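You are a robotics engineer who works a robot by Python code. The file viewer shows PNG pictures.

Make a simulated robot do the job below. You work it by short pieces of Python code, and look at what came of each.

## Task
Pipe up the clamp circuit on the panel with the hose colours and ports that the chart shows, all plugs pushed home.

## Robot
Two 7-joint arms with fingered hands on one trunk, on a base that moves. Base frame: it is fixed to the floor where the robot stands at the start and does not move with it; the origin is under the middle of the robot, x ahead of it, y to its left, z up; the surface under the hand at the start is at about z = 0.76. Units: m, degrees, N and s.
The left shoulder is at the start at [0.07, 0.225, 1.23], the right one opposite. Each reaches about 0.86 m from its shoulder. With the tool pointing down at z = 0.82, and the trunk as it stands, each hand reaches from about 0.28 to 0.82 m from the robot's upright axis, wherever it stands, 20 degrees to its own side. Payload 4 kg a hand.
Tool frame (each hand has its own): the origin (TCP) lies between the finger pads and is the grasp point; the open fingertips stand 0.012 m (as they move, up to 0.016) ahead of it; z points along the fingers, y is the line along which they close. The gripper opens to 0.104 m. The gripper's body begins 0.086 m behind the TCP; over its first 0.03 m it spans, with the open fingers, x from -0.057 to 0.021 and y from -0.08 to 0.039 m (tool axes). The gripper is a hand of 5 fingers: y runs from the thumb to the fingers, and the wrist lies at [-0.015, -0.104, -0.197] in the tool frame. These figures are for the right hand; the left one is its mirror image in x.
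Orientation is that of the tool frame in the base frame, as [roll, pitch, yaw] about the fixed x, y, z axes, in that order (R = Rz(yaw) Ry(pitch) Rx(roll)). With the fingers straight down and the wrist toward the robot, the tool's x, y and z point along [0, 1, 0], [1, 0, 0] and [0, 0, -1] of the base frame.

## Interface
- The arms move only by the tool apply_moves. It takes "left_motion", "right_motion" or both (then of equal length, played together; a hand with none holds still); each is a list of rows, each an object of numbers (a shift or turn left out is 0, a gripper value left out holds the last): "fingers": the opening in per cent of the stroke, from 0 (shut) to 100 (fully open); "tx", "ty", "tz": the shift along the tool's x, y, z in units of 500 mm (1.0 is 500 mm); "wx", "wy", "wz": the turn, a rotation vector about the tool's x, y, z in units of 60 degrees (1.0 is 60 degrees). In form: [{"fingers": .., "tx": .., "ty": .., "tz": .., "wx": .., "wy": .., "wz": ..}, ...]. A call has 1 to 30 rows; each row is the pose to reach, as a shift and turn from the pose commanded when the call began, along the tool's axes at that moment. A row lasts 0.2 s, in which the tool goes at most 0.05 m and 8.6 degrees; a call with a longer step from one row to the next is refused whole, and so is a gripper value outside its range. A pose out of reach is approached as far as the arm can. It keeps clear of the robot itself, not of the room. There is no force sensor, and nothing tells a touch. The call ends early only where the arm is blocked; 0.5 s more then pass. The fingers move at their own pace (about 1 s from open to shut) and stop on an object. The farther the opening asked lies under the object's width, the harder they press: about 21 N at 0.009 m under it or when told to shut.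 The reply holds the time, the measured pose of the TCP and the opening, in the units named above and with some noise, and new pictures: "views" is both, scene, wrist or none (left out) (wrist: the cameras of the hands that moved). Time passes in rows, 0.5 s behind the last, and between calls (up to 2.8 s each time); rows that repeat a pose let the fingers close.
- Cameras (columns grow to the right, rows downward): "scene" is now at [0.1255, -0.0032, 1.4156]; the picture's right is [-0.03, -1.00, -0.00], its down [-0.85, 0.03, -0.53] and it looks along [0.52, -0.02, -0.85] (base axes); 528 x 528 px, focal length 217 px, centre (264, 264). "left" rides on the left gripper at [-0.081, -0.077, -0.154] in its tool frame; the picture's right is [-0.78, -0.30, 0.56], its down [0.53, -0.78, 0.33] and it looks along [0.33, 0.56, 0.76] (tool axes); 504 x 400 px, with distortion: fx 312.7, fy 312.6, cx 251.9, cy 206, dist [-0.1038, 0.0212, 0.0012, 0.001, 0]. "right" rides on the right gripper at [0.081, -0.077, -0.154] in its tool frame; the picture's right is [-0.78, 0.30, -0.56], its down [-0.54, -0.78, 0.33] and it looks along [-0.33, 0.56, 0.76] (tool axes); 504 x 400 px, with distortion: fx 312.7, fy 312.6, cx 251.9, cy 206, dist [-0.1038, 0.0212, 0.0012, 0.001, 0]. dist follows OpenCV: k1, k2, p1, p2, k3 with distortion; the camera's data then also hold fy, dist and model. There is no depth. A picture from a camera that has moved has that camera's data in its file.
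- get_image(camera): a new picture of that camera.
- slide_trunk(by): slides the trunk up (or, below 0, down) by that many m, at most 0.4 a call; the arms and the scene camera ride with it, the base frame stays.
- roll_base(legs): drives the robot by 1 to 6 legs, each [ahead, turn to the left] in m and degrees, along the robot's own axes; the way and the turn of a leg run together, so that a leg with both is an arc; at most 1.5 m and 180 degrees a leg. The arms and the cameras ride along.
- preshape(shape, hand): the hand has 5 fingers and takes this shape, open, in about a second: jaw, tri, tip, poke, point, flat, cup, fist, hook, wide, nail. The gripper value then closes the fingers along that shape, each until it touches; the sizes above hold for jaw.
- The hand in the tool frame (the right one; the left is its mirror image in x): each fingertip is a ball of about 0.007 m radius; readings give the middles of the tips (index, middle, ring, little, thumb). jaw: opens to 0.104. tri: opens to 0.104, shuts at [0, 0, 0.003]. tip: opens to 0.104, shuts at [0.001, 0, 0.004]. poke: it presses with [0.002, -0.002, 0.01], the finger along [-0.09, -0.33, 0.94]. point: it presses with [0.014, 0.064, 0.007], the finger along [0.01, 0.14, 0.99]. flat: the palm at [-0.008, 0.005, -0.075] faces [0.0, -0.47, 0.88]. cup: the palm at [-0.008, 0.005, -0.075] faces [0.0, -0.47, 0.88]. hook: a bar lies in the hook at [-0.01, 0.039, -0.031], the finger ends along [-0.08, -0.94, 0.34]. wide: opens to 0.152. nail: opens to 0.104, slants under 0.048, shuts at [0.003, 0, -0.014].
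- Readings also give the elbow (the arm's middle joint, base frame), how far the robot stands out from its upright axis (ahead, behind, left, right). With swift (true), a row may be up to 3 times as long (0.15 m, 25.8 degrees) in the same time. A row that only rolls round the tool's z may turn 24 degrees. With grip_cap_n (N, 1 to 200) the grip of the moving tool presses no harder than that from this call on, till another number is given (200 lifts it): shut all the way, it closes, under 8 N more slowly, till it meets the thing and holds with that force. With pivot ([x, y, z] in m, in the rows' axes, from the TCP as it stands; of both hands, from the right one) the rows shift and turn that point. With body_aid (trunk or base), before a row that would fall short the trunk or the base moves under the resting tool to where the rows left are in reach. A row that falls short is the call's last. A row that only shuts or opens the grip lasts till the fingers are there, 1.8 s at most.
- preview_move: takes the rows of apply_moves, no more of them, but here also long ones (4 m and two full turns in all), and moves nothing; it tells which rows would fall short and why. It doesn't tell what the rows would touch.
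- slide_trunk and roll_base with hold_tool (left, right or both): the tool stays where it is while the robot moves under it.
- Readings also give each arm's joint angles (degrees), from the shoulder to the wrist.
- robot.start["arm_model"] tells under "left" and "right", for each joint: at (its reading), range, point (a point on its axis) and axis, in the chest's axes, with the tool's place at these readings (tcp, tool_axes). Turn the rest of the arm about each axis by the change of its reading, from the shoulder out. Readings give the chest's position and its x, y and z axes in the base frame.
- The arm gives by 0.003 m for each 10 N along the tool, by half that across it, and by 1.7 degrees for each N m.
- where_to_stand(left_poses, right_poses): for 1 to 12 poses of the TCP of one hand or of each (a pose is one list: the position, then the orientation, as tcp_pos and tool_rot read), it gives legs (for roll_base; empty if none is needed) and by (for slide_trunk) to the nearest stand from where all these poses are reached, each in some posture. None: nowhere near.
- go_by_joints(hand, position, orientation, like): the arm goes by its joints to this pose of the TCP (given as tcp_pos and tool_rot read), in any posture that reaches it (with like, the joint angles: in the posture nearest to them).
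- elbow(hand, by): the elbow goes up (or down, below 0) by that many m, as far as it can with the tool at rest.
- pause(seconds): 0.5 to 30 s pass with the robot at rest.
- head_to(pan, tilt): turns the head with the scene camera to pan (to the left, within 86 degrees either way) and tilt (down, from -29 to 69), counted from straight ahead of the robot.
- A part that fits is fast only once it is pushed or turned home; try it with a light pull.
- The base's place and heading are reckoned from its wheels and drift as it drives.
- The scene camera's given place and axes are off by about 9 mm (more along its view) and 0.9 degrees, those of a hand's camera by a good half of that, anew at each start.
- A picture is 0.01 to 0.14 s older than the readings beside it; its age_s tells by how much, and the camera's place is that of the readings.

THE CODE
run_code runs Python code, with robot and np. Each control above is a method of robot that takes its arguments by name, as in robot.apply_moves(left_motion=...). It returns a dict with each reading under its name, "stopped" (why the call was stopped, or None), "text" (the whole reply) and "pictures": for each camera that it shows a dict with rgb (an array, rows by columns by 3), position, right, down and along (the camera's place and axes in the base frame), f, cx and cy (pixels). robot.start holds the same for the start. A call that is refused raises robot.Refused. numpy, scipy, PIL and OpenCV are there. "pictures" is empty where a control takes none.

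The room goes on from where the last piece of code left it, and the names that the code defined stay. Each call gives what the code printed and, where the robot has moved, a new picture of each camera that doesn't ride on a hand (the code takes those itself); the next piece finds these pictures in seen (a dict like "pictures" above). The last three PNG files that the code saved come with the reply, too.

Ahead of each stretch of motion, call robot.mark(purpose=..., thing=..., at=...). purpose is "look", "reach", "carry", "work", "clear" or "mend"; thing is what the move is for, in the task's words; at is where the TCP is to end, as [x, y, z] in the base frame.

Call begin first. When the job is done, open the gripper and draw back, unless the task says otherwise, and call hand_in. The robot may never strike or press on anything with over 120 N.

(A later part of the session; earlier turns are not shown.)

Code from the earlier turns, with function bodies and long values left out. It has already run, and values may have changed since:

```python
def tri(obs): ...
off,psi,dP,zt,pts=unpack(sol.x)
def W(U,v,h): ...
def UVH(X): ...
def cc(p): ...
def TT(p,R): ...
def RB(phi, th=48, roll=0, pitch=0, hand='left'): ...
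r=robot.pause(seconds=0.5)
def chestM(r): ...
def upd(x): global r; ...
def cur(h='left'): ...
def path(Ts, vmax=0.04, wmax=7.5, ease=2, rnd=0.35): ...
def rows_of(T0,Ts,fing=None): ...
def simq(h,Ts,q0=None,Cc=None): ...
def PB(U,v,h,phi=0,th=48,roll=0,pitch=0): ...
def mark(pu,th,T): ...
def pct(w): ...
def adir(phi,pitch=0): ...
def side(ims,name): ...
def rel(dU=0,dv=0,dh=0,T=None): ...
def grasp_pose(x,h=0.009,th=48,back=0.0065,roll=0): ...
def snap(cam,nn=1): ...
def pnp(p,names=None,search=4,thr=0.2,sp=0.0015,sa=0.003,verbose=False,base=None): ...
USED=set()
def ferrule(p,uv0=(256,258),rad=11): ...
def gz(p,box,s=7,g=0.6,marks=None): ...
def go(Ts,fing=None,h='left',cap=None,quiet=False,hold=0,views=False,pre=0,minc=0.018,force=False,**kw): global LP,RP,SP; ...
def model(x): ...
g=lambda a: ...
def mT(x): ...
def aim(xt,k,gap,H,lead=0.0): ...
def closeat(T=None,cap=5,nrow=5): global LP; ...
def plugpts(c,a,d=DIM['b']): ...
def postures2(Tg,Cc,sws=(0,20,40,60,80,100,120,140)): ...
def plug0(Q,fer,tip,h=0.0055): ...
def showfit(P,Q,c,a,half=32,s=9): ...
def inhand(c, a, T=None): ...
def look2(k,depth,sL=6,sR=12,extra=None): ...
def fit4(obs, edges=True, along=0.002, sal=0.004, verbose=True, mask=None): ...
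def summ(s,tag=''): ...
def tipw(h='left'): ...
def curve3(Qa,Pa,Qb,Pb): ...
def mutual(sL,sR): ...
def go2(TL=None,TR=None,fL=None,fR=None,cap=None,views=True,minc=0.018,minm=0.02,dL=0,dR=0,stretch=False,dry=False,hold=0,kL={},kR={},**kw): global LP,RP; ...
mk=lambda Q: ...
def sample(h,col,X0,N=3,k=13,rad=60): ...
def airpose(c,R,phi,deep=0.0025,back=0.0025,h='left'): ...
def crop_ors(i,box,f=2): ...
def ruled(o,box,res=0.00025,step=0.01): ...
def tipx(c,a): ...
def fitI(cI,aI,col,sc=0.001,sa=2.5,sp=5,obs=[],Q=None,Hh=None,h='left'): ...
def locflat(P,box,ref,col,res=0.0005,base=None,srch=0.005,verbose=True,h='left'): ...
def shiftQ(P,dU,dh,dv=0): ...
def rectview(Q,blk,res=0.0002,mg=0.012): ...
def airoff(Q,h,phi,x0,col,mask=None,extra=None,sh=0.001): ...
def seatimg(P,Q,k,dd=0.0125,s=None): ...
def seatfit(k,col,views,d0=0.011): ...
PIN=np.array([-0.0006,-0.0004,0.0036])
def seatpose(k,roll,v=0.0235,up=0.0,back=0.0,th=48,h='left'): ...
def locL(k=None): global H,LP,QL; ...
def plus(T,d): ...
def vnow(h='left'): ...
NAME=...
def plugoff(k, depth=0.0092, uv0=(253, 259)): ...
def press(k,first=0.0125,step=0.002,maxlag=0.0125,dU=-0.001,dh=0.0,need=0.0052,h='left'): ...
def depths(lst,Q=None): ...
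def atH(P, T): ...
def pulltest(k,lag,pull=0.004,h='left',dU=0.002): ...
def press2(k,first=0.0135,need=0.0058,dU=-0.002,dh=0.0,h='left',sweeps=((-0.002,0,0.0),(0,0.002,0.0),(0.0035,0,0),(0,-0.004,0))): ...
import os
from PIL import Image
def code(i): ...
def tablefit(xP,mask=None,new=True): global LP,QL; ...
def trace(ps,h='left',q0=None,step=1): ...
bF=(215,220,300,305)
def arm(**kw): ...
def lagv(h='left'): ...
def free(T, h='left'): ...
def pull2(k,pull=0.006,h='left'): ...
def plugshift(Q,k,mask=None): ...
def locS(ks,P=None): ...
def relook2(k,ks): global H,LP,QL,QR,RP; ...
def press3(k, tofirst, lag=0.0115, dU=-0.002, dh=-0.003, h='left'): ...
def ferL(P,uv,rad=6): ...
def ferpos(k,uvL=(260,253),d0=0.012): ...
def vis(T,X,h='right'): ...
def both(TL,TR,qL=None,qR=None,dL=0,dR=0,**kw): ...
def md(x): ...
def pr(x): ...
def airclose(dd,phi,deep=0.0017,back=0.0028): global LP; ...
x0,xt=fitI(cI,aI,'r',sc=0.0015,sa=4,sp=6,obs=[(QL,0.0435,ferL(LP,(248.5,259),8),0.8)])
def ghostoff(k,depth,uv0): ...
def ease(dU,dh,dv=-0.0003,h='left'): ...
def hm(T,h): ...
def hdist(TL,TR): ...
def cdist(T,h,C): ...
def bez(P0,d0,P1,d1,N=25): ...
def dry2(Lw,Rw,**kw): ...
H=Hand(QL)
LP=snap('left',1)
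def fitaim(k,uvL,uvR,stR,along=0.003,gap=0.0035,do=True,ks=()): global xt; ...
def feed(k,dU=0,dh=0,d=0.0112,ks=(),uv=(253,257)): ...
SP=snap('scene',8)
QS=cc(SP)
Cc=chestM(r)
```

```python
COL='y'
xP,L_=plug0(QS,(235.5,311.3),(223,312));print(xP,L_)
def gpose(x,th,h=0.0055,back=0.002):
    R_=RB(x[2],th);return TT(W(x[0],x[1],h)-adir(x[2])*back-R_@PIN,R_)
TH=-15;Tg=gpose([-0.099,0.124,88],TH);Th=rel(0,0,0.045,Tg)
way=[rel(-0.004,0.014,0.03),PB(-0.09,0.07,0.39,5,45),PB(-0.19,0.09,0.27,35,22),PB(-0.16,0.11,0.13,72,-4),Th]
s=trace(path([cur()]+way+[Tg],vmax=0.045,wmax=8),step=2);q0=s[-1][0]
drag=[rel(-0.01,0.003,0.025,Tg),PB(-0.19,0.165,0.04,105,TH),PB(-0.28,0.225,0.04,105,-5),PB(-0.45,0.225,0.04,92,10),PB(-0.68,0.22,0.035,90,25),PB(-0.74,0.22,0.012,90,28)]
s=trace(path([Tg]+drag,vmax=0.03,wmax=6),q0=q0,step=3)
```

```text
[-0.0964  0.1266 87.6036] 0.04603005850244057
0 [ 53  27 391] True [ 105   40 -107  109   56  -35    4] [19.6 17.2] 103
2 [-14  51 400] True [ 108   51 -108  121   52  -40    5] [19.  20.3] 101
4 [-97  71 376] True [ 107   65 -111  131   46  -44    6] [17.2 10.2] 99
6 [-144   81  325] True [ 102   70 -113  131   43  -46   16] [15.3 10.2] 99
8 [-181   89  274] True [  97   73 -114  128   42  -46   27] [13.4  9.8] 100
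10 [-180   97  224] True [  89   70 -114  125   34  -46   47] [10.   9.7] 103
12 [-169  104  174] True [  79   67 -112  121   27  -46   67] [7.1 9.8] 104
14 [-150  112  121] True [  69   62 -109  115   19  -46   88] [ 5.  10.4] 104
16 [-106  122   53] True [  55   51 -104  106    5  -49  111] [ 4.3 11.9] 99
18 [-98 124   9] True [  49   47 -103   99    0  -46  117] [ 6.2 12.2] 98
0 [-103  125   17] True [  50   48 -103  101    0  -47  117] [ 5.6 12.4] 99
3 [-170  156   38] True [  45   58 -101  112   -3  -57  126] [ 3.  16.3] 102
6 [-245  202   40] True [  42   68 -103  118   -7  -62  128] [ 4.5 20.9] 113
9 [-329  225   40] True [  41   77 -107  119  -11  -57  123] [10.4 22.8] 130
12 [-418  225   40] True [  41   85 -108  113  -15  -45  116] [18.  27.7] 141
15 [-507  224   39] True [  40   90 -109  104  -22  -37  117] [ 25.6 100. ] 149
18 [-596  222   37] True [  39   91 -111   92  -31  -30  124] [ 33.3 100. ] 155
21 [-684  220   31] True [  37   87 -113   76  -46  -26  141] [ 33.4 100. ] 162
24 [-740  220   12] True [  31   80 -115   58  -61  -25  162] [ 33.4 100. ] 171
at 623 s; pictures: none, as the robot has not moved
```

```python
for ph,t2 in ((75,-5),(60,-5),(70,10)):
    drag=[rel(-0.01,0.003,0.025,Tg),PB(-0.19,0.16,0.04,98,TH),PB(-0.28,0.225,0.04,98,TH),PB(-0.45,0.228,0.04,86,TH),PB(-0.66,0.225,0.035,ph+5,t2),PB(-0.73,0.215,0.012,ph,t2)]
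    summ(simq('left',path([Tg]+drag,vmax=0.03,wmax=6),q0),str((ph,t2)))
mark('reach','yellow hose lying under the loops',Tg)
go([free(T) for T in way],fing=pct(0.023),pre=2,views=True,cap=5,vmax=0.045,wmax=8)
x1,i1=tablefit(np.array([-0.098,0.125,88.]))
RP=snap('right',5);QR=pnp(RP);i2=seatimg(RP,QR,'CB',0.0128);i3=seatimg(RP,QR,'RO',0.0128);depths([('CB','r'),('RO','r'),('RI','r')])
side([i1,i2,i3],'a.png');Image.fromarray(g(LP['rgb'])).resize((1008,800),Image.BICUBIC).save('b.png')
```

```text
(75, -5) n 25 ok False margin [73 56  2 12 24 53  2] clr [ 3.2 12.4] sw [99, 105, 120, 140, 151, 155, 158, 177, -153] -153 q [  28   64 -145   14 -107  -62  170] dqmax 39
(60, -5) n 25 ok False margin [77 56  2  5 15 43  2] clr [ 3.2 12.4] sw [99, 105, 120, 140, 151, 154, 156, 170, -158] -158 q [  33   66 -145   20 -114  -69  170] dqmax 38
(70, 10) n 25 ok False margin [74 55  2 27 42 64  2] clr [ 3.2 12.4] sw [99, 105, 120, 140, 151, 155, 160, 166, -164] -164 q [  40   70 -145   34 -104  -50  170] dqmax 35
t 628.2 left UVH [-97.1 121.   53.6] q [  54   51 -102  106    6  -50  112] sw 98 clr [ 4.5 11.9] grip 0.0227 hs 0.538 
   err [ 0.9  0.9 -0.8] tips [ -0.3  19.2   4.1   0.9 -20.3   3.7]
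fit [-0.0959  0.1246 89.4116] sd [0.0003 0.0001 1.1901] rms 0.24 inhand [ -0.6  -3.  -44.8]
CB depth 13.7 +- 0.4 [ 0.6 -0.9] rms 0.18
RO depth 14.4 +- 0.5 [-1.1 -1.6] rms 0.23
RI depth 13.5 +- 0.4 [ 0.2 -0.4] rms 0.20
at 628 s; pictures: scene, a.png, b.png
```

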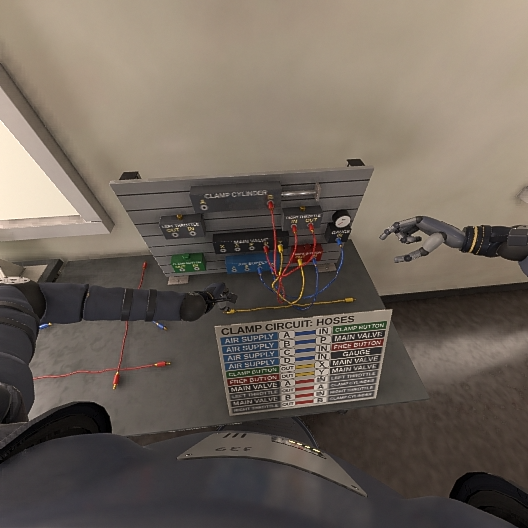

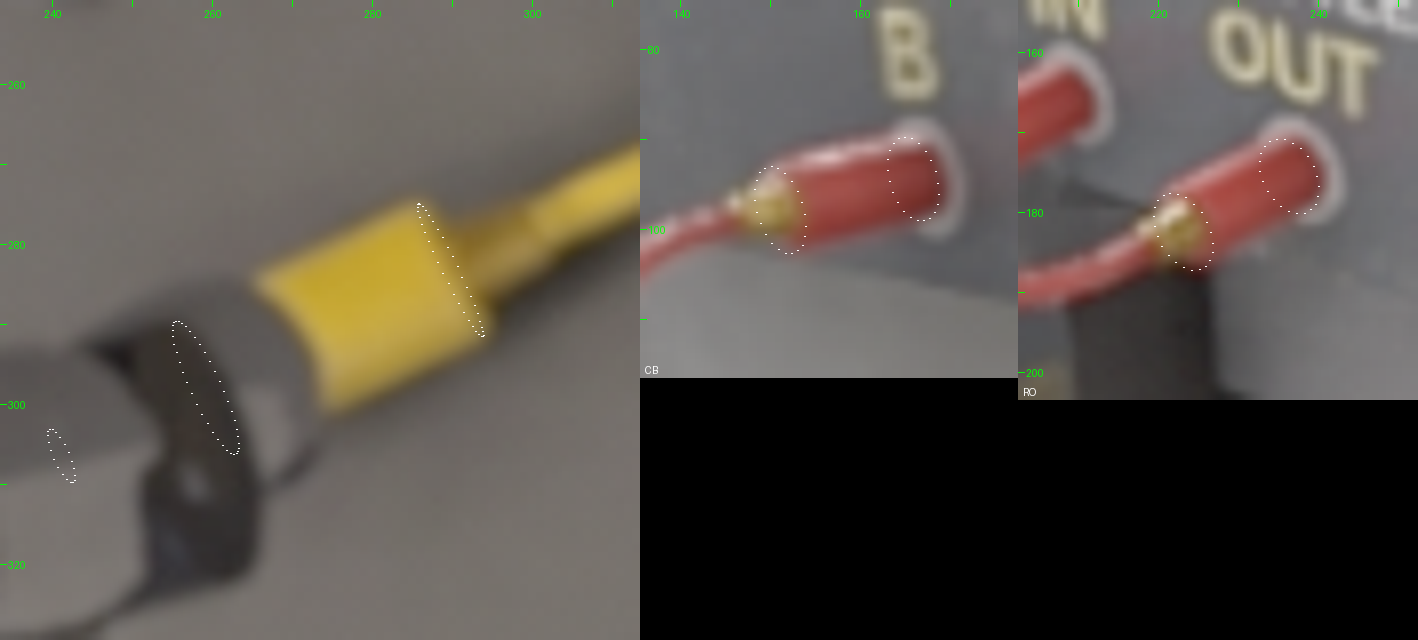

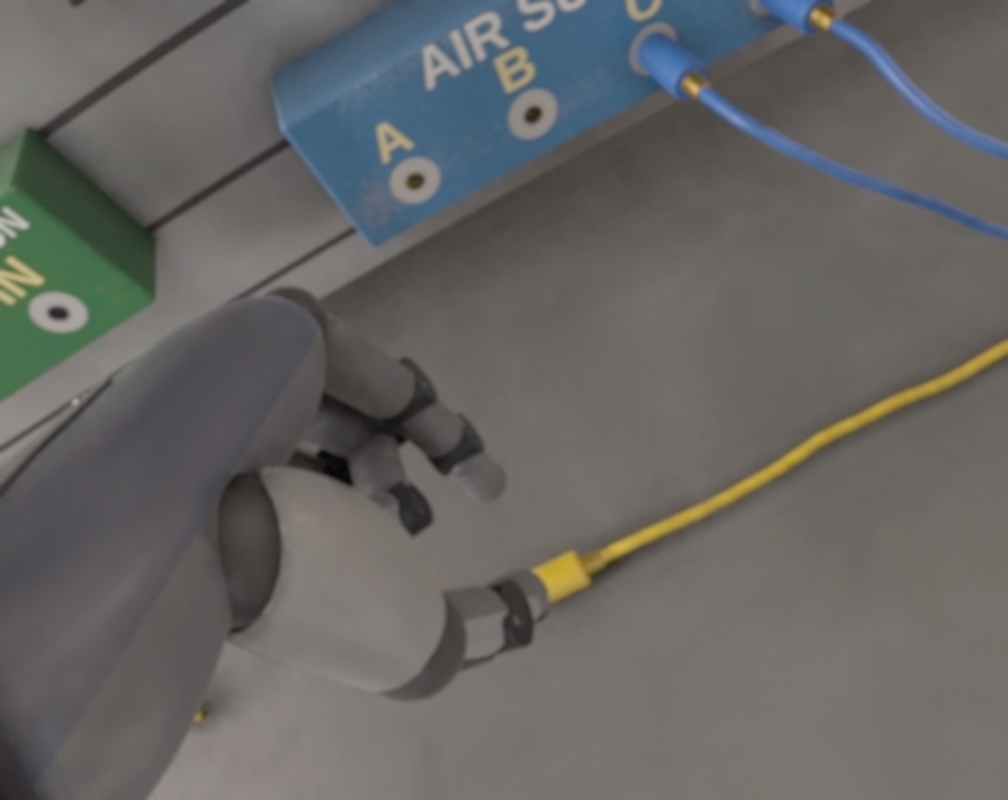

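```python
Tg=gpose(x1,TH,h=0.0045,back=0.001)
go([free(rel(0,0,0.018,Tg)),free(Tg)],views=True,vmax=0.015,minc=0.012)
LP=snap('left',2);QL=cc(LP);c,a,d=model(x1);print(inhand(c,a),np.round(lagv()*1000,1))
showfit(LP,QL,c,a,half=45,s=7).save('a.png')
for ph,t1,t2 in ((92,15,30),(100,15,30),(100,20,38),(90,22,40)):
    drag=[rel(-0.01,0.003,0.025),PB(-0.19,0.16,0.05,98,-10),PB(-0.28,0.225,0.055,100,2),PB(-0.45,0.228,0.06,(ph+100)/2,t1),PB(-0.66,0.225,0.055,ph,t2-3),PB(-0.735,0.22,0.025,ph,t2)]
    s=simq('left',path([cur()]+drag,vmax=0.03,wmax=6));summ(s,str((ph,t1,t2)))
```

```text
t 629.8 left UVH [-95.9 123.3  11.3] q [  49   46 -102   99    1  -48  117] sw 98 clr [ 6.2 12.3] grip 0.0232 hs 0.538 
   err [-0.6  1.3  3.4] tips [ -0.3  19.2   4.1   0.9 -20.3   3.7]
[ 0.7 -0.7 -2.5] [-0.5  0.9 -3.5]
(92, 15, 30) n 25 ok True margin [104  54  28  21 117  49  26] clr [ 2.4 12.4] sw [98, 102, 111, 124, 136, 144, 151, 158, 168] 168 q [  38   83 -119   65  -47  -26  146] dqmax 9
(100, 15, 30) n 25 ok True margin [105  55  31  21 137  49  41] clr [ 2.4 12.4] sw [98, 102, 111, 124, 134, 142, 148, 155, 164] 164 q [  39   83 -116   67  -27  -25  131] dqmax 7
(100, 20, 38) n 25 ok True margin [105  57  30  21 148  48  53] clr [ 2.4 12.4] sw [98, 102, 111, 123, 132, 140, 147, 155, 163] 163 q [  39   81 -117   69  -16  -34  116] dqmax 7
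(90, 22, 40) n 25 ok True margin [104  57  28  21 131  48  46] clr [ 2.4 12.4] sw [98, 102, 111, 123, 134, 143, 151, 159, 168] 168 q [  38   81 -119   68  -33  -35  126] dqmax 7
at 630 s; pictures: scene, a.png
```

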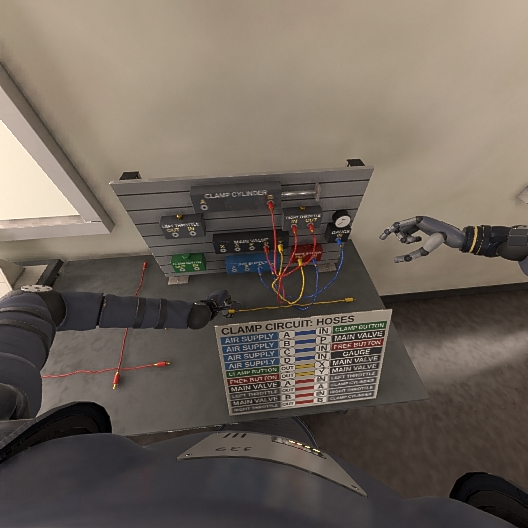

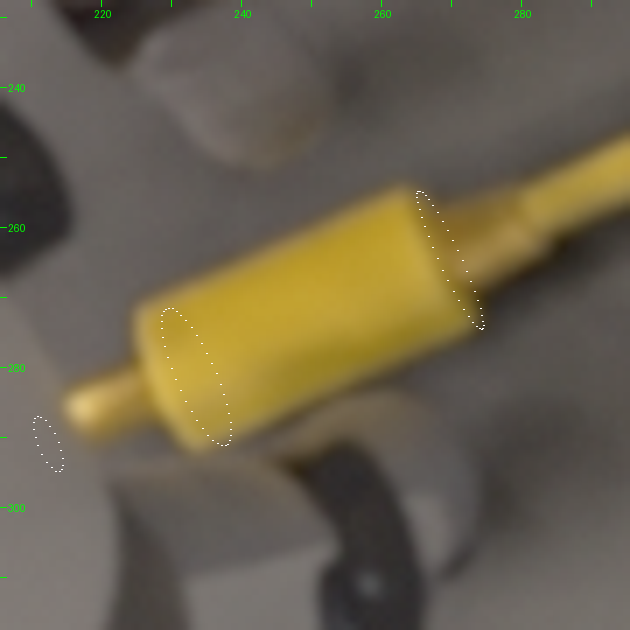

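```python
closeat(rel(0,0,0.0005),cap=5,nrow=5);t_grip=r['time'];print(tipw(),np.round(lagv()*1000,1));i0=gz(LP,(200,220,300,310),s=5)
drag=[rel(-0.01,0.003,0.025),PB(-0.19,0.155,0.05,96,-10),PB(-0.28,0.225,0.055,100,2),PB(-0.45,0.228,0.06,100,15),PB(-0.66,0.222,0.055,100,27),PB(-0.735,0.222,0.024,98,30)]
if 19<tipw()<24.3:
    mark('carry','yellow hose, out from under the loops to the free side of the table',drag[-1])
    go([free(T) for T in drag],views=True,vmax=0.03,wmax=6);print(tipw())
side([i0,gz(LP,(200,220,300,310),s=5),Image.fromarray(g(LP['rgb']))],'a.png');os.remove('t.png')
```

```text
t 631.9 left UVH [-93.6 122.6  11.2] q [  49   46 -102   99    1  -48  117] sw 98 clr [ 6.2 12.2] grip 0.0034 hs 0.538 
tips [ -1.2   8.2   5.    0.  -14.    4.1]
22.2 [-2.8  1.7 -2.9]
t 637.4 left UVH [-735.1  222.3   29.3] q [  38   84 -116   67  -32  -25  134] sw 165 clr [ 33.6 100. ] grip 0.002 hs 0.539 
   err [-2.9  1.9  2.4] tips [ -0.7   8.7   5.    0.1 -13.2   4.3]
21.9
at 638 s; pictures: scene, a.png
```

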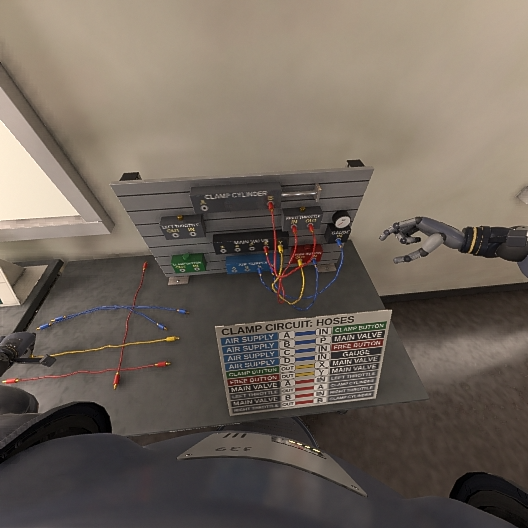

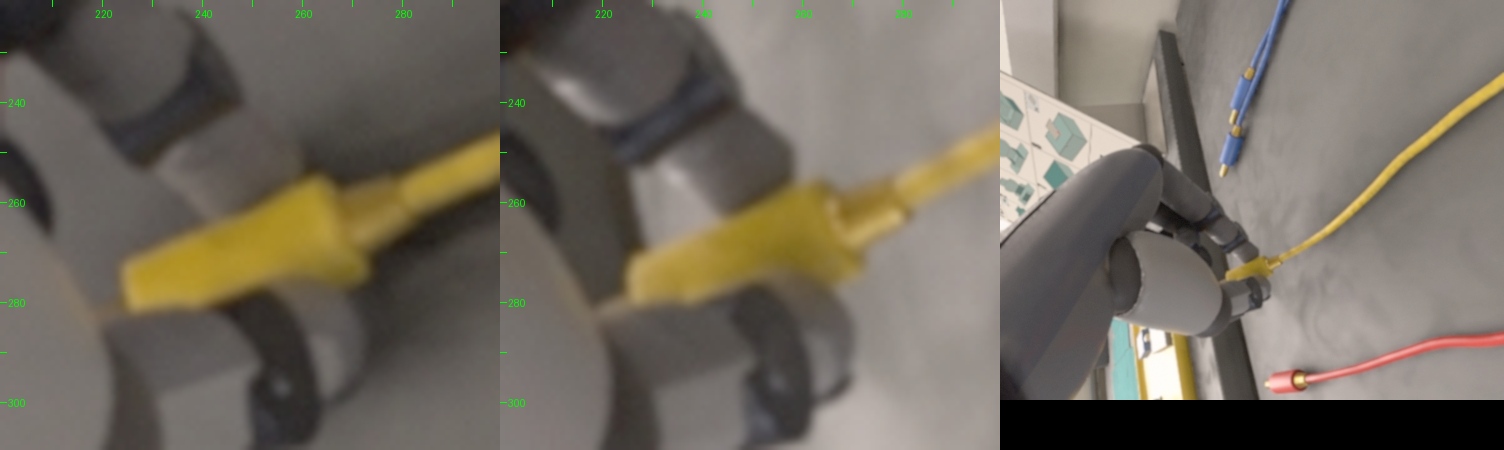

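```python
COL='b';QL=cc(LP)
xP,L_=plug0(QL,(237,130),(223.5,174),h=0.005);print(xP,L_)
Tg=grasp_pose(xP,h=0.006,back=0.006);Th=rel(0,0,0.042,Tg)
Tdn=PB(-0.737,0.222,0.016,98,20)
mark('clear','yellow hose on the table',Tdn)
go([free(Tdn)],vmax=0.008,wmax=4,quiet=True)
upd(arm(left_motion=[dict(fingers=pct(0.023))]))
mark('reach','blue hose for AIR SUPPLY B and MAIN VALVE P',Tg)
way=[rel(0,0,0.035),PB(-0.745,0.18,0.06,103,36),Th];summ(simq('left',path([cur()]+way+[Tg])))
go([free(T) for T in way],views=True,vmax=0.03)
x1,i1=tablefit(xP)
side([i1,Image.fromarray(g(LP['rgb'])).resize((756,600))],'a.png')
```

```text
[ -0.7543   0.1115 112.4518] 0.041612317702144484
check False ik False min clr [ 33.6 100. ] at 4 / 5 end [  24   83 -102   59  -68  -17  170] sw 165
Traceback (most recent call last):
  File "code313", line 7, in <module>
    go([free(Tdn)],vmax=0.008,wmax=4,quiet=True)
    ~~^^^^^^^^^^^^^^^^^^^^^^^^^^^^^^^^^^^^^^^^^^
Unsafe
at 638 s; pictures: none, as the robot has not moved
```

```python
Tdn=rel(-0.002,0,-0.009)
mark('clear','yellow hose on the table',Tdn)
go([free(Tdn)],vmax=0.008,quiet=True)
upd(arm(left_motion=[dict(fingers=pct(0.023))]))
mark('reach','blue hose for AIR SUPPLY B and MAIN VALVE P',Tg)
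way=[rel(0.004,0,0.035),PB(-0.74,0.18,0.06,104,38),Th];summ(simq('left',path([cur()]+way+[Tg])))
go([free(T) for T in way],views=True,vmax=0.03)
x1,i1=tablefit(xP)
side([i1,Image.fromarray(g(LP['rgb'])).resize((756,600))],'a.png')
```

```text
n 7 ok True margin [105  61  30  27 132  79  42] clr [29.5 32. ] sw [162, 157, 151, 148, 149, 153, 155] 155 q [  42   55 -117   29   32  -31   77] dqmax 17
t 641.8 left UVH [-750.5  106.8   50.9] q [  51   65 -117   46   27  -38   76] sw 148 clr [31.9 33.9] grip 0.0234 hs 0.539 
   err [-0.8  0.1 -0.2] tips [ -0.3  18.3   3.3   0.8 -19.7   2.9]
fit [ -0.7542   0.1128 108.9778] sd [0.0003 0.0001 0.7145] rms 0.43 inhand [  3.   -3.6 -44.1]
at 642 s; pictures: scene, a.png
```

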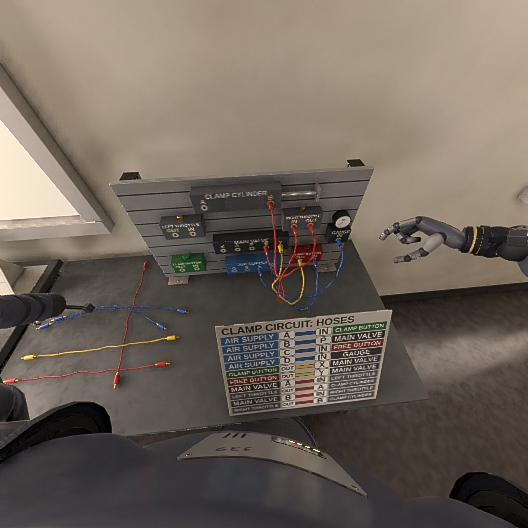

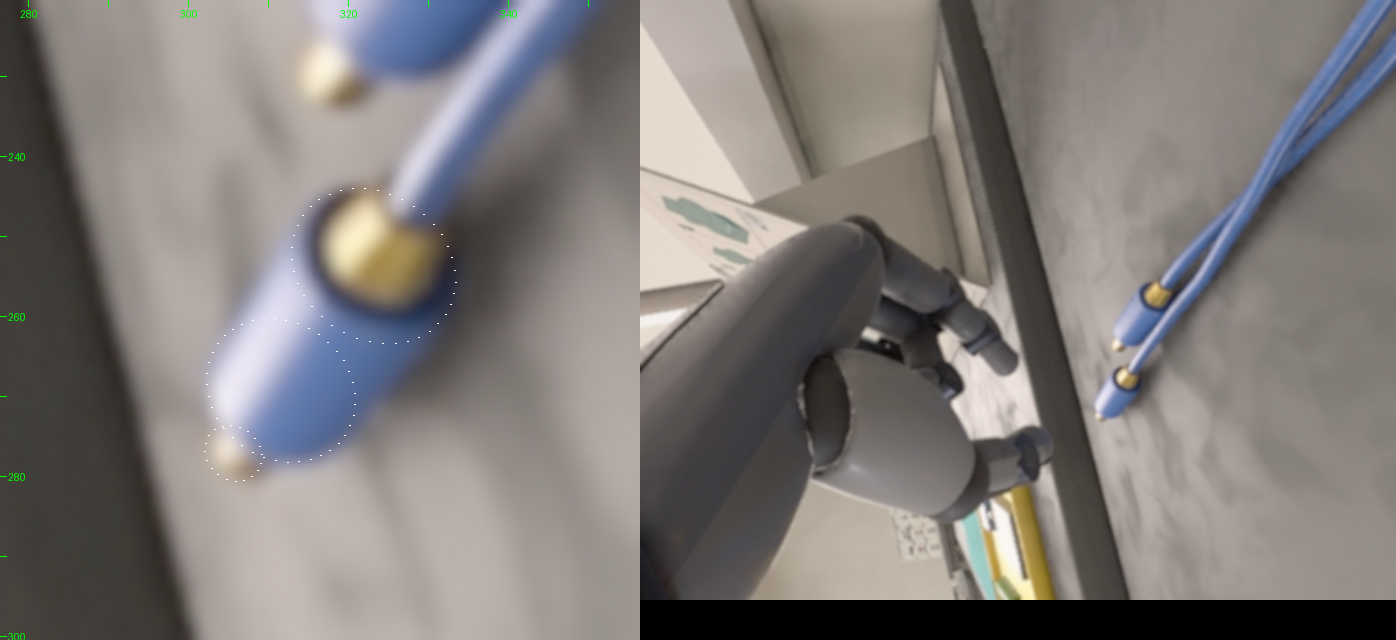

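```python
Tg=grasp_pose(x1,h=0.0058,back=0.0055)
go([free(rel(0,0,0.02,Tg)),free(Tg)],views=True,vmax=0.015,minc=0.012)
LP=snap('left',2);QL=cc(LP);c,a,d=model(x1);print(inhand(c,a),ferrule(LP,(255,259),7),np.round(lagv()*1000,1))
showfit(LP,QL,c,a,half=45,s=7).save('a.png')
lift=[rel(0.005,0,0.03),PB(-0.72,0.11,0.14,100,48,0,14),PB(-0.65,0.11,0.27,82,48,0,38),PB(-0.545,0.115,0.39,52,48,0,58),PB(-0.43,0.115,0.475,22,48,0,66),PB(-0.35,0.11,0.495,4,48,0,63)]
down=[PB(-0.26,0.10,0.44,-3,48,0,52),PB(-0.15,0.075,0.30,0,48,3,28),PB(-0.065,0.058,0.17,0,48,5,5),PB(-0.025,0.053,0.093,0,48,5,-4)]
s=trace(path([cur()]+lift+down,vmax=0.035,wmax=7.5),step=2)
```

```text
t 643.1 left UVH [-749.7  110.1    8.9] q [  42   57 -116   33   24  -29   81] sw 155 clr [30.1 32.4] grip 0.0234 hs 0.539 
   err [0.8 1.6 0.4] tips [ -0.3  18.3   3.3   0.8 -19.7   2.9]
[ 2.7 -0.4 -2.1] (array([256.8664, 264.2443]), np.float64(94.82446000223116)) [ 0.9  1.1 -3.1]
0 [-748  110   20] True [  45   61 -116   39   22  -32   82] [30.9 32.6] 153
2 [-736  110   76] True [  55   71 -118   59   13  -45   78] [32.9 35. ] 145
4 [-717  110  142] True [  63   80 -118   76    4  -58   70] [ 33.5 100. ] 136
6 [-686  110  203] True [  66   86 -118   91   -9  -70   61] [ 33.5 100. ] 131
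8 [-653  110  262] True [  68   92 -117  102  -22  -77   52] [ 33.5 100. ] 127
10 [-611  112  315] True [  68   99 -116  112  -37  -78   47] [ 33. 100.] 126
12 [-568  114  364] True [  66  105 -115  119  -53  -74   45] [ 33.2 100. ] 126
14 [-519  115  409] True [  65  111 -112  124  -69  -67   48] [ 33.5 100. ] 125
16 [-465  115  449] True [  64  115 -107  127  -83  -60   57] [ 33.5 100. ] 123
18 [-406  113  480] True [  62  117 -100  129  -96  -53   69] [ 32.4 100. ] 119
20 [-339  109  485] True [  60  115  -94  131 -104  -46   80] [29.4 18.4] 116
22 [-280  102  451] True [ 60 108 -93 134 -99 -39  75] [24.6 17.7] 114
24 [-232   94  404] True [ 60  98 -95 135 -84 -34  62] [19.7 16.7] 111
26 [-190   84  351] True [ 58  88 -96 134 -65 -34  47] [15.3 15.6] 107
28 [-149   75  297] True [ 58  77 -97 130 -48 -35  38] [11.5 14.1] 103
30 [-111   67  240] True [ 59  67 -98 123 -37 -34  35] [ 8.2 12.5] 100
32 [-74  60 183] True [  59   58 -100  114  -27  -31   36] [ 6.1 10.6] 98
34 [-41  55 123] True [  58   49 -102  103  -22  -27   38] [6.3 9. ] 97
36 [-25  53  93] True [  57   44 -102   97  -20  -24   39] [7.3 8.3] 97
at 643 s; pictures: scene, a.png
```

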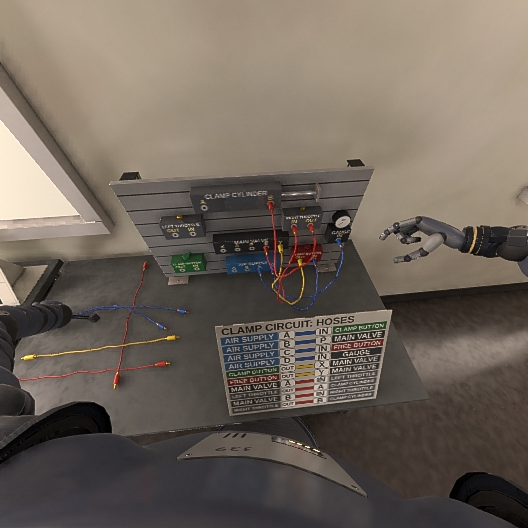

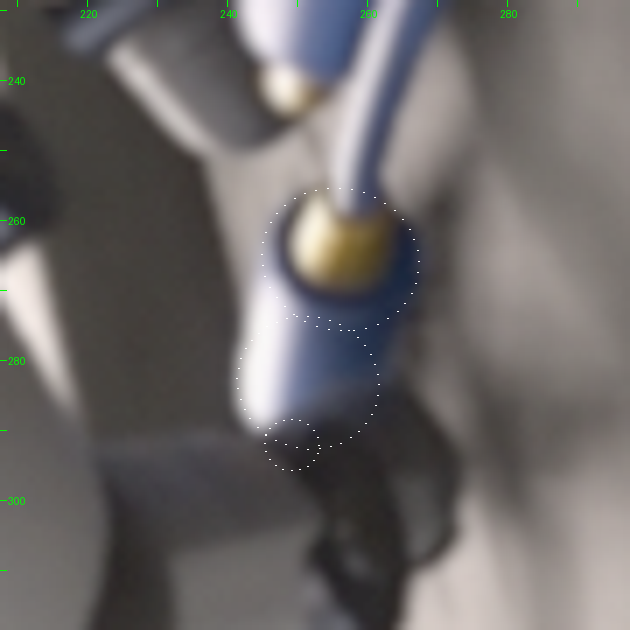

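```python
closeat(plus(rel(0,0,-0.0006),-cur()[:3,1]*0.0015),cap=5,nrow=5);t_grip=r['time'];print(tipw(),np.round(lagv()*1000,1),ferrule(LP,(255,259),7))
gz(LP,bF,s=7).save('a.png');os.remove('t.png')
```

```text
t 644.6 left UVH [-748.3  111.     8.7] q [  43   58 -116   34   23  -30   82] sw 155 clr [30.2 32.4] grip 0.0059 hs 0.539 
tips [ -1.3  12.2   4.   -0.6 -10.4   3.5]
22.6 [ 0.   1.6 -3.5] (array([253.5531, 257.2462]), np.float64(112.53092836903947))
at 645 s; pictures: scene, a.png
```

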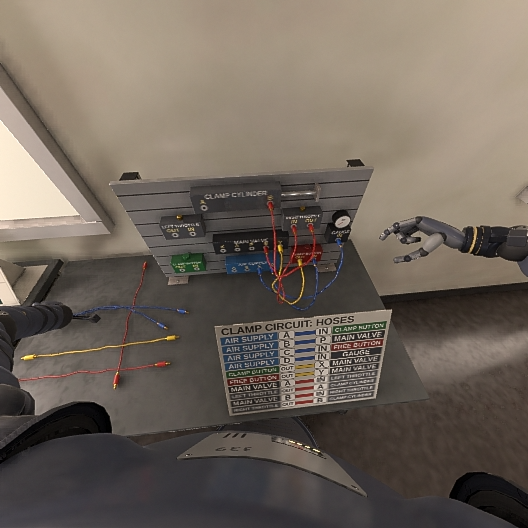

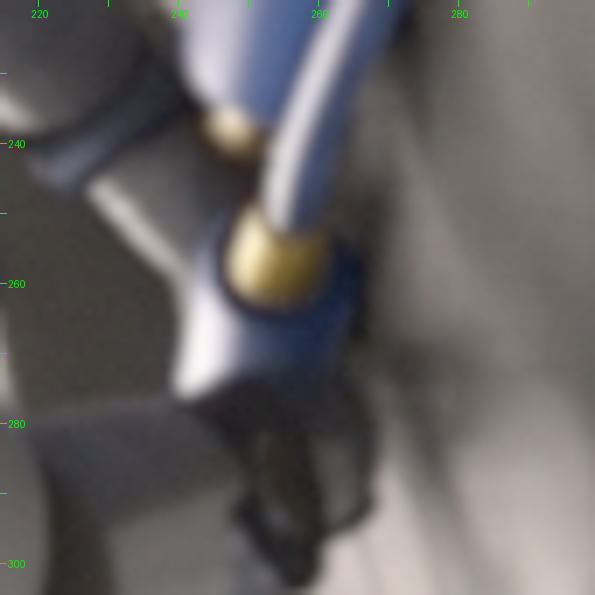

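```python
lift[0]=rel(0.005,0,0.03)
mark('carry','blue hose plug to AIR SUPPLY B',down[-1])
go([free(T) for T in lift+down],views=True,vmax=0.035,wmax=7.5);print(tipw(),r['time']-t_grip)
relook2('SB',['SC','SD','MB'])
side(look2('SB',-0.02),'a.png')
side([Image.fromarray(g(LP['rgb'])).resize((756,600)),Image.fromarray(g(RP['rgb'])).resize((756,600))],'b.png')
```

```text
t 653.4 left UVH [-25.8  50.3  95.8] q [  57   44 -101   97  -18  -24   36] sw 96 clr [7.2 7.9] grip 0.003 hs 0.539 
   err [-0.8 -1.1 -0.7] tips [ -1.8  11.4   5.   -0.2 -11.1   4.2]
22.5 8.799999999999955
hand [-24.5  49.6  96.3] pinch [-24.1  47.2  92.3] ['SA'] tipw 22.5 lag [ 0.3  0.5 -0.2]
at 653 s; pictures: scene, a.png, b.png
```

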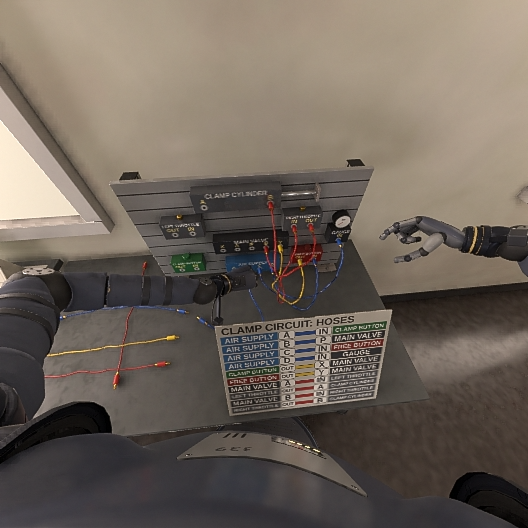

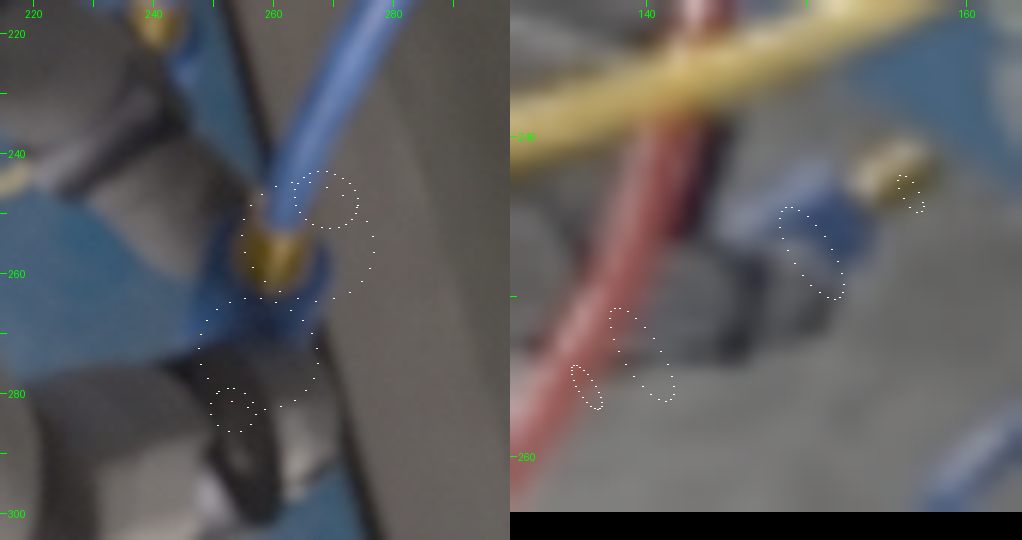

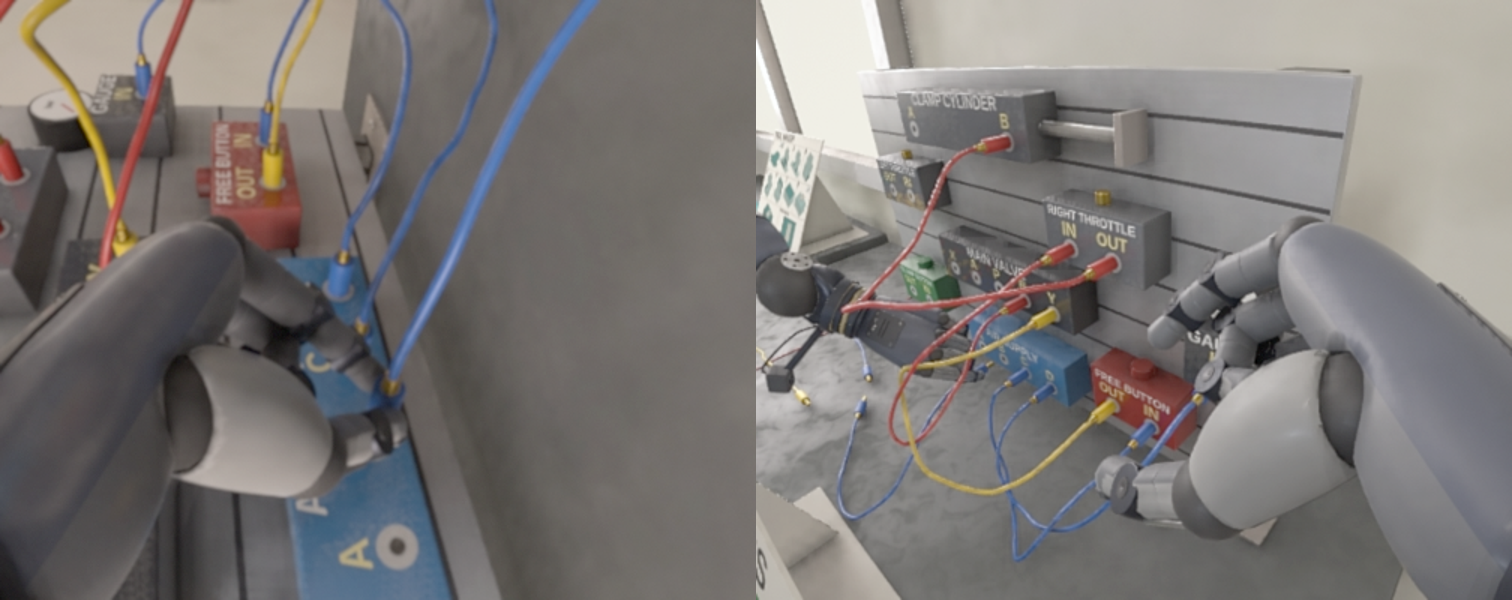

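```python
def fitaim(k,uvL,uvR,stR,along=0.003,gap=0.0035,do=True,ks=(),edges=True,extra=[],sal=0.003):
    global xt
    fL=ferL(LP,uvL,8) if COL=='r' else (ferrule(LP,uvL,8)[0] if COL=='b' else np.array(uvL));obs=[(QL,0.0435,fL,0.8)]+extra
    if uvR is not None: obs.append((QR,0.0435,uvR,0.6))
    if stR is not None: obs.append((QR,0.0065,stR,0.4))
    if edges: xm,xe=fit4(obs,along=along,sal=sal)
    else: xm=xe=fit4(obs,along=along,edges=False,sal=sal)
    xt=(xm+xe)/2;c,a,d=mT(xt);print('inhand',inhand(c,a,H),'port',np.round(UVH(pts[k])*1000,1));side(look2(k,-0.022,extra=plugpts(c,a)),'b.png')
    if do and abs(xt[3])<14 and abs(xt[4])<20 and np.abs(xm-xe)[:3].max()<0.003: doaim(k,gap,ks,fL)
def doaim(k,gap=0.0035,ks=(),fL=(256,257)):
    go([aim(xt,k,gap,H)],views=True,vmax=0.008,wmax=4,minc=0.012,cap=5)
    relook2(k,ks);ghostoff(k,-gap,fL);side(look2(k,-gap),'a.png');print(r['time']-t_grip)
fitaim('SB',(260,257.5),None,(155.3,242.5),do=False)
```

```text
points [-24.3  15.3  90.7] [-0.9  0.3] [-0.3 -0.6  0.2 -0.1 -1.1 -0.9  0.6  0.6  0.4]
edges  [-25.2  15.3  89.3] [ 0.9 -0.9] [ 0.6 -1.5 -0.1  0.8 -1.1 -1.3  0.6 -0.2  0.3]
inhand [ 4.8 -0.7 -2.2] port [-24.2   0.   86.7]
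at 653 s; pictures: b.png
```

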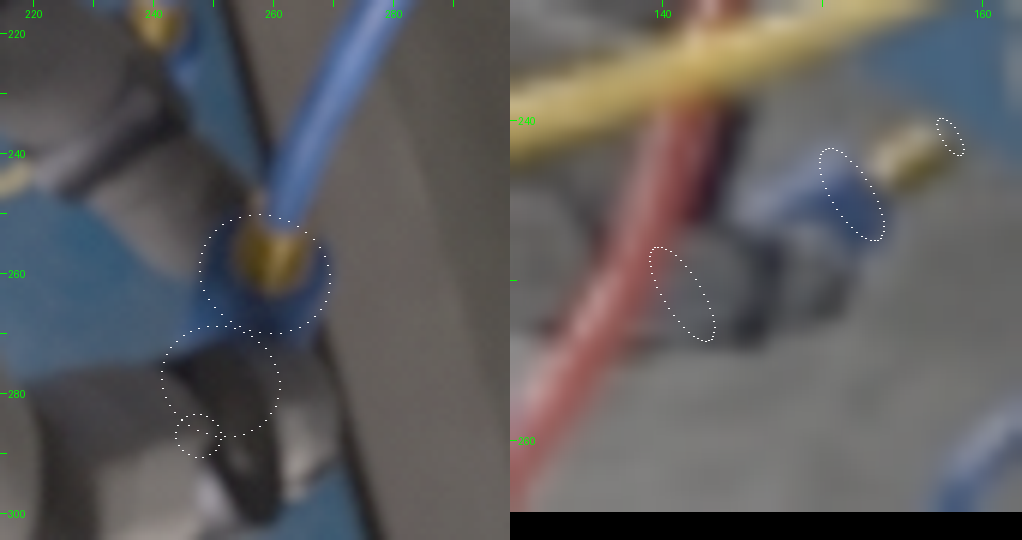

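```python
doaim('SB',ks=['SC','SD'],fL=(260,257.5))
```

```text
t 654.7 left UVH [-25.2  37.3  93.5] q [  57   44 -100   94  -17  -22   37] sw 96 clr [8.4 6.7] grip 0.0047 hs 0.539 
   err [ 0.1 -1.3  1.2] tips [ -1.8  11.4   5.    0.4 -11.4   2.6]
hand [-23.9  37.3  92.9] pinch [-23.6  35.1  89.7] ['SA'] tipw 22.8 lag [ 0.2  1.8 -1.4]
ferrule off dU -0.4 dh 0.8 at depth -3.5 [259.3 256.9]
10.100000000000023
at 655 s; pictures: scene, a.png
```

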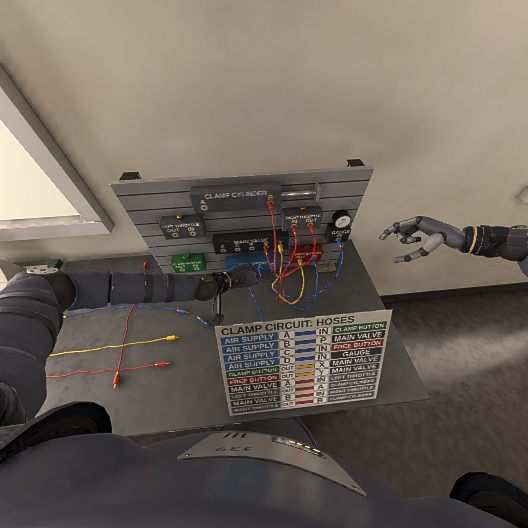

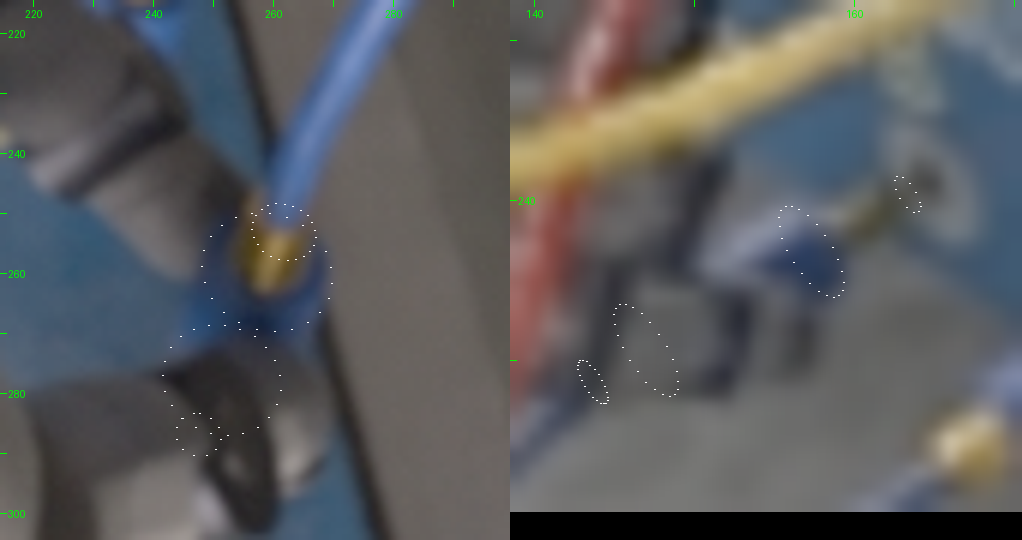

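```python
o=feed('SB',0.0,-0.0004,ks=['SC','SD'],uv=(259,257))
```

```text
t 656.1 left UVH [-24.3  27.3  93.8] q [  58   43 -100   92  -18  -21   38] sw 97 clr [9.3 5.8] grip 0.006 hs 0.538 
   err [0.9 1.2 0.7] tips [ -1.3  11.1   4.5  -1.2 -11.5   3.7]
hand [-23.8  27.   93.9] pinch [-23.7  25.   90.1] ['SA'] tipw 22.6 lag [-0.6  0.6 -2. ]
code263:5: RuntimeWarning: invalid value encountered in divide
  w=np.clip((G-0.04)/0.15,0,1)*(np.hypot(X-c[0],Y-c[1])<rad);c=np.array([(w*X).sum(),(w*Y).sum()])/w.sum()
ferrule off dU nan dh nan at depth 5.5 [nan nan]
at 657 s; pictures: scene, a.png
```

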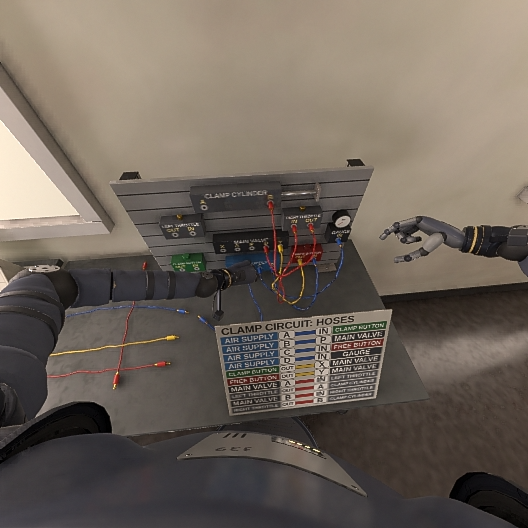

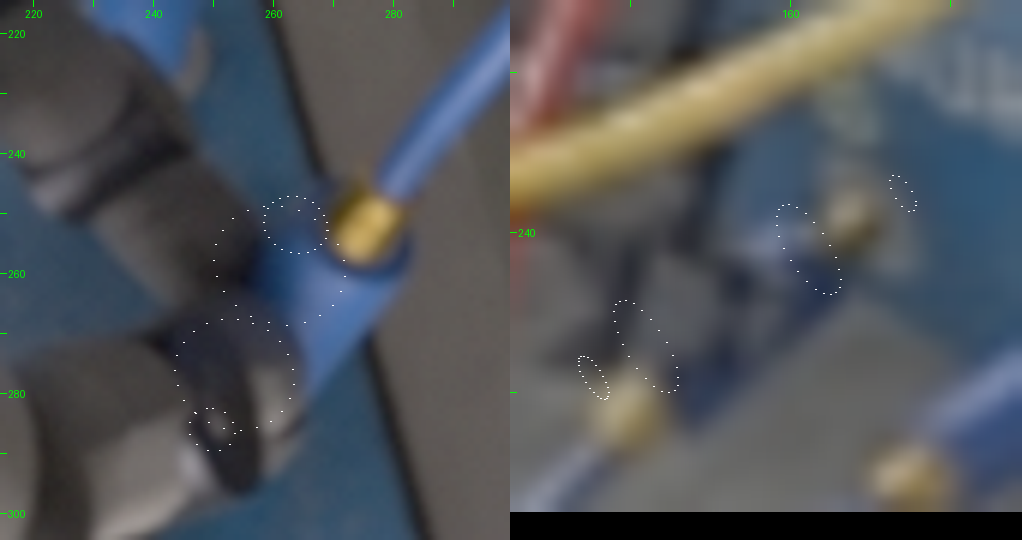

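```python
relook2('SB',['SC','SD']);print(r['time'])
fL=ferrule(LP,(275,252),8)[0];fR=ferrule(RP,(150,251.5),3.5)[0];X,e=tri([(QL,fL),(QR,fR)]);print(fL,fR,np.round((UVH(X)-UVH(pts['SB']))*1000,1),np.round(e,4))
side(look2('SB',0.005),'a.png')
```

```text
hand [-23.8  27.   93.9] pinch [-23.7  25.   90.1] ['SA'] tipw 22.6 lag [-0.6  0.6 -2. ]
656.1
[275.4941 251.5411] [150.3591 252.0876] [ 1.3 38.2 -8.4] [0.0004 0.0004]
at 657 s; pictures: a.png
```

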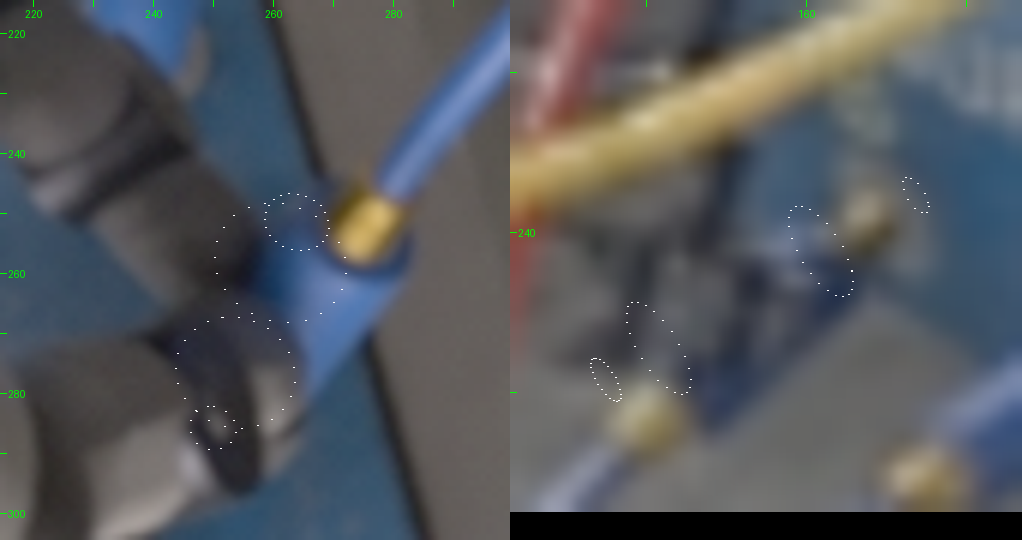

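```python
mark('mend','blue plug in AIR SUPPLY B, grip it again',rel(0,0.002,-0.008))
T0=cur();upd(arm(left_motion=rows_of(T0,[T0,T0,rel(0,0.0005,-0.002),rel(0,0.001,-0.0045),rel(0,0.0012,-0.0065),rel(0,0.0012,-0.0065)],pct(0.021)),views='wrist'))
relook2('SB',['SC','SD'])
fL=ferrule(LP,(260,258),12)[0];fR=ferrule(RP,(150,250.5),4)[0];X,e=tri([(QL,fL),(QR,fR)]);print(fL,fR,np.round((UVH(X)-UVH(pts['SB']))*1000,1),np.round(e,4))
side(look2('SB',0.005),'a.png')
```

```text
hand [-23.5  28.2  86.7] pinch [-23.3  25.5  84.4] ['SA'] tipw 35.5 lag [-0.6  0.4 -0.2]
Traceback (most recent call last):
  File "code322", line 5, in <module>
    fL=ferrule(LP,(260,258),12)[0];fR=ferrule(RP,(150,250.5),4)[0];X,e=tri([(QL,fL),(QR,fR)]);print(fL,fR,np.round((UVH(X)-UVH(pts['SB']))*1000,1),np.round(e,4))
                                      ~~~~~~~~~~~~~~~~~~~~~~~~~^^^
TypeError: 'NoneType' object is not subscriptable
at 659 s; pictures: scene
```

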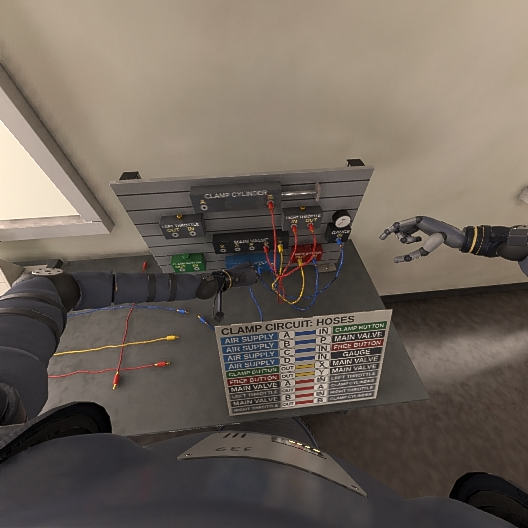

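```python
side(look2('SB',0.005),'a.png');print(fL)
side([Image.fromarray(g(LP['rgb'])).resize((756,600)),Image.fromarray(g(RP['rgb'])).resize((756,600))],'b.png')
```

```text
[259.4452 253.8769]
at 659 s; pictures: a.png, b.png
```

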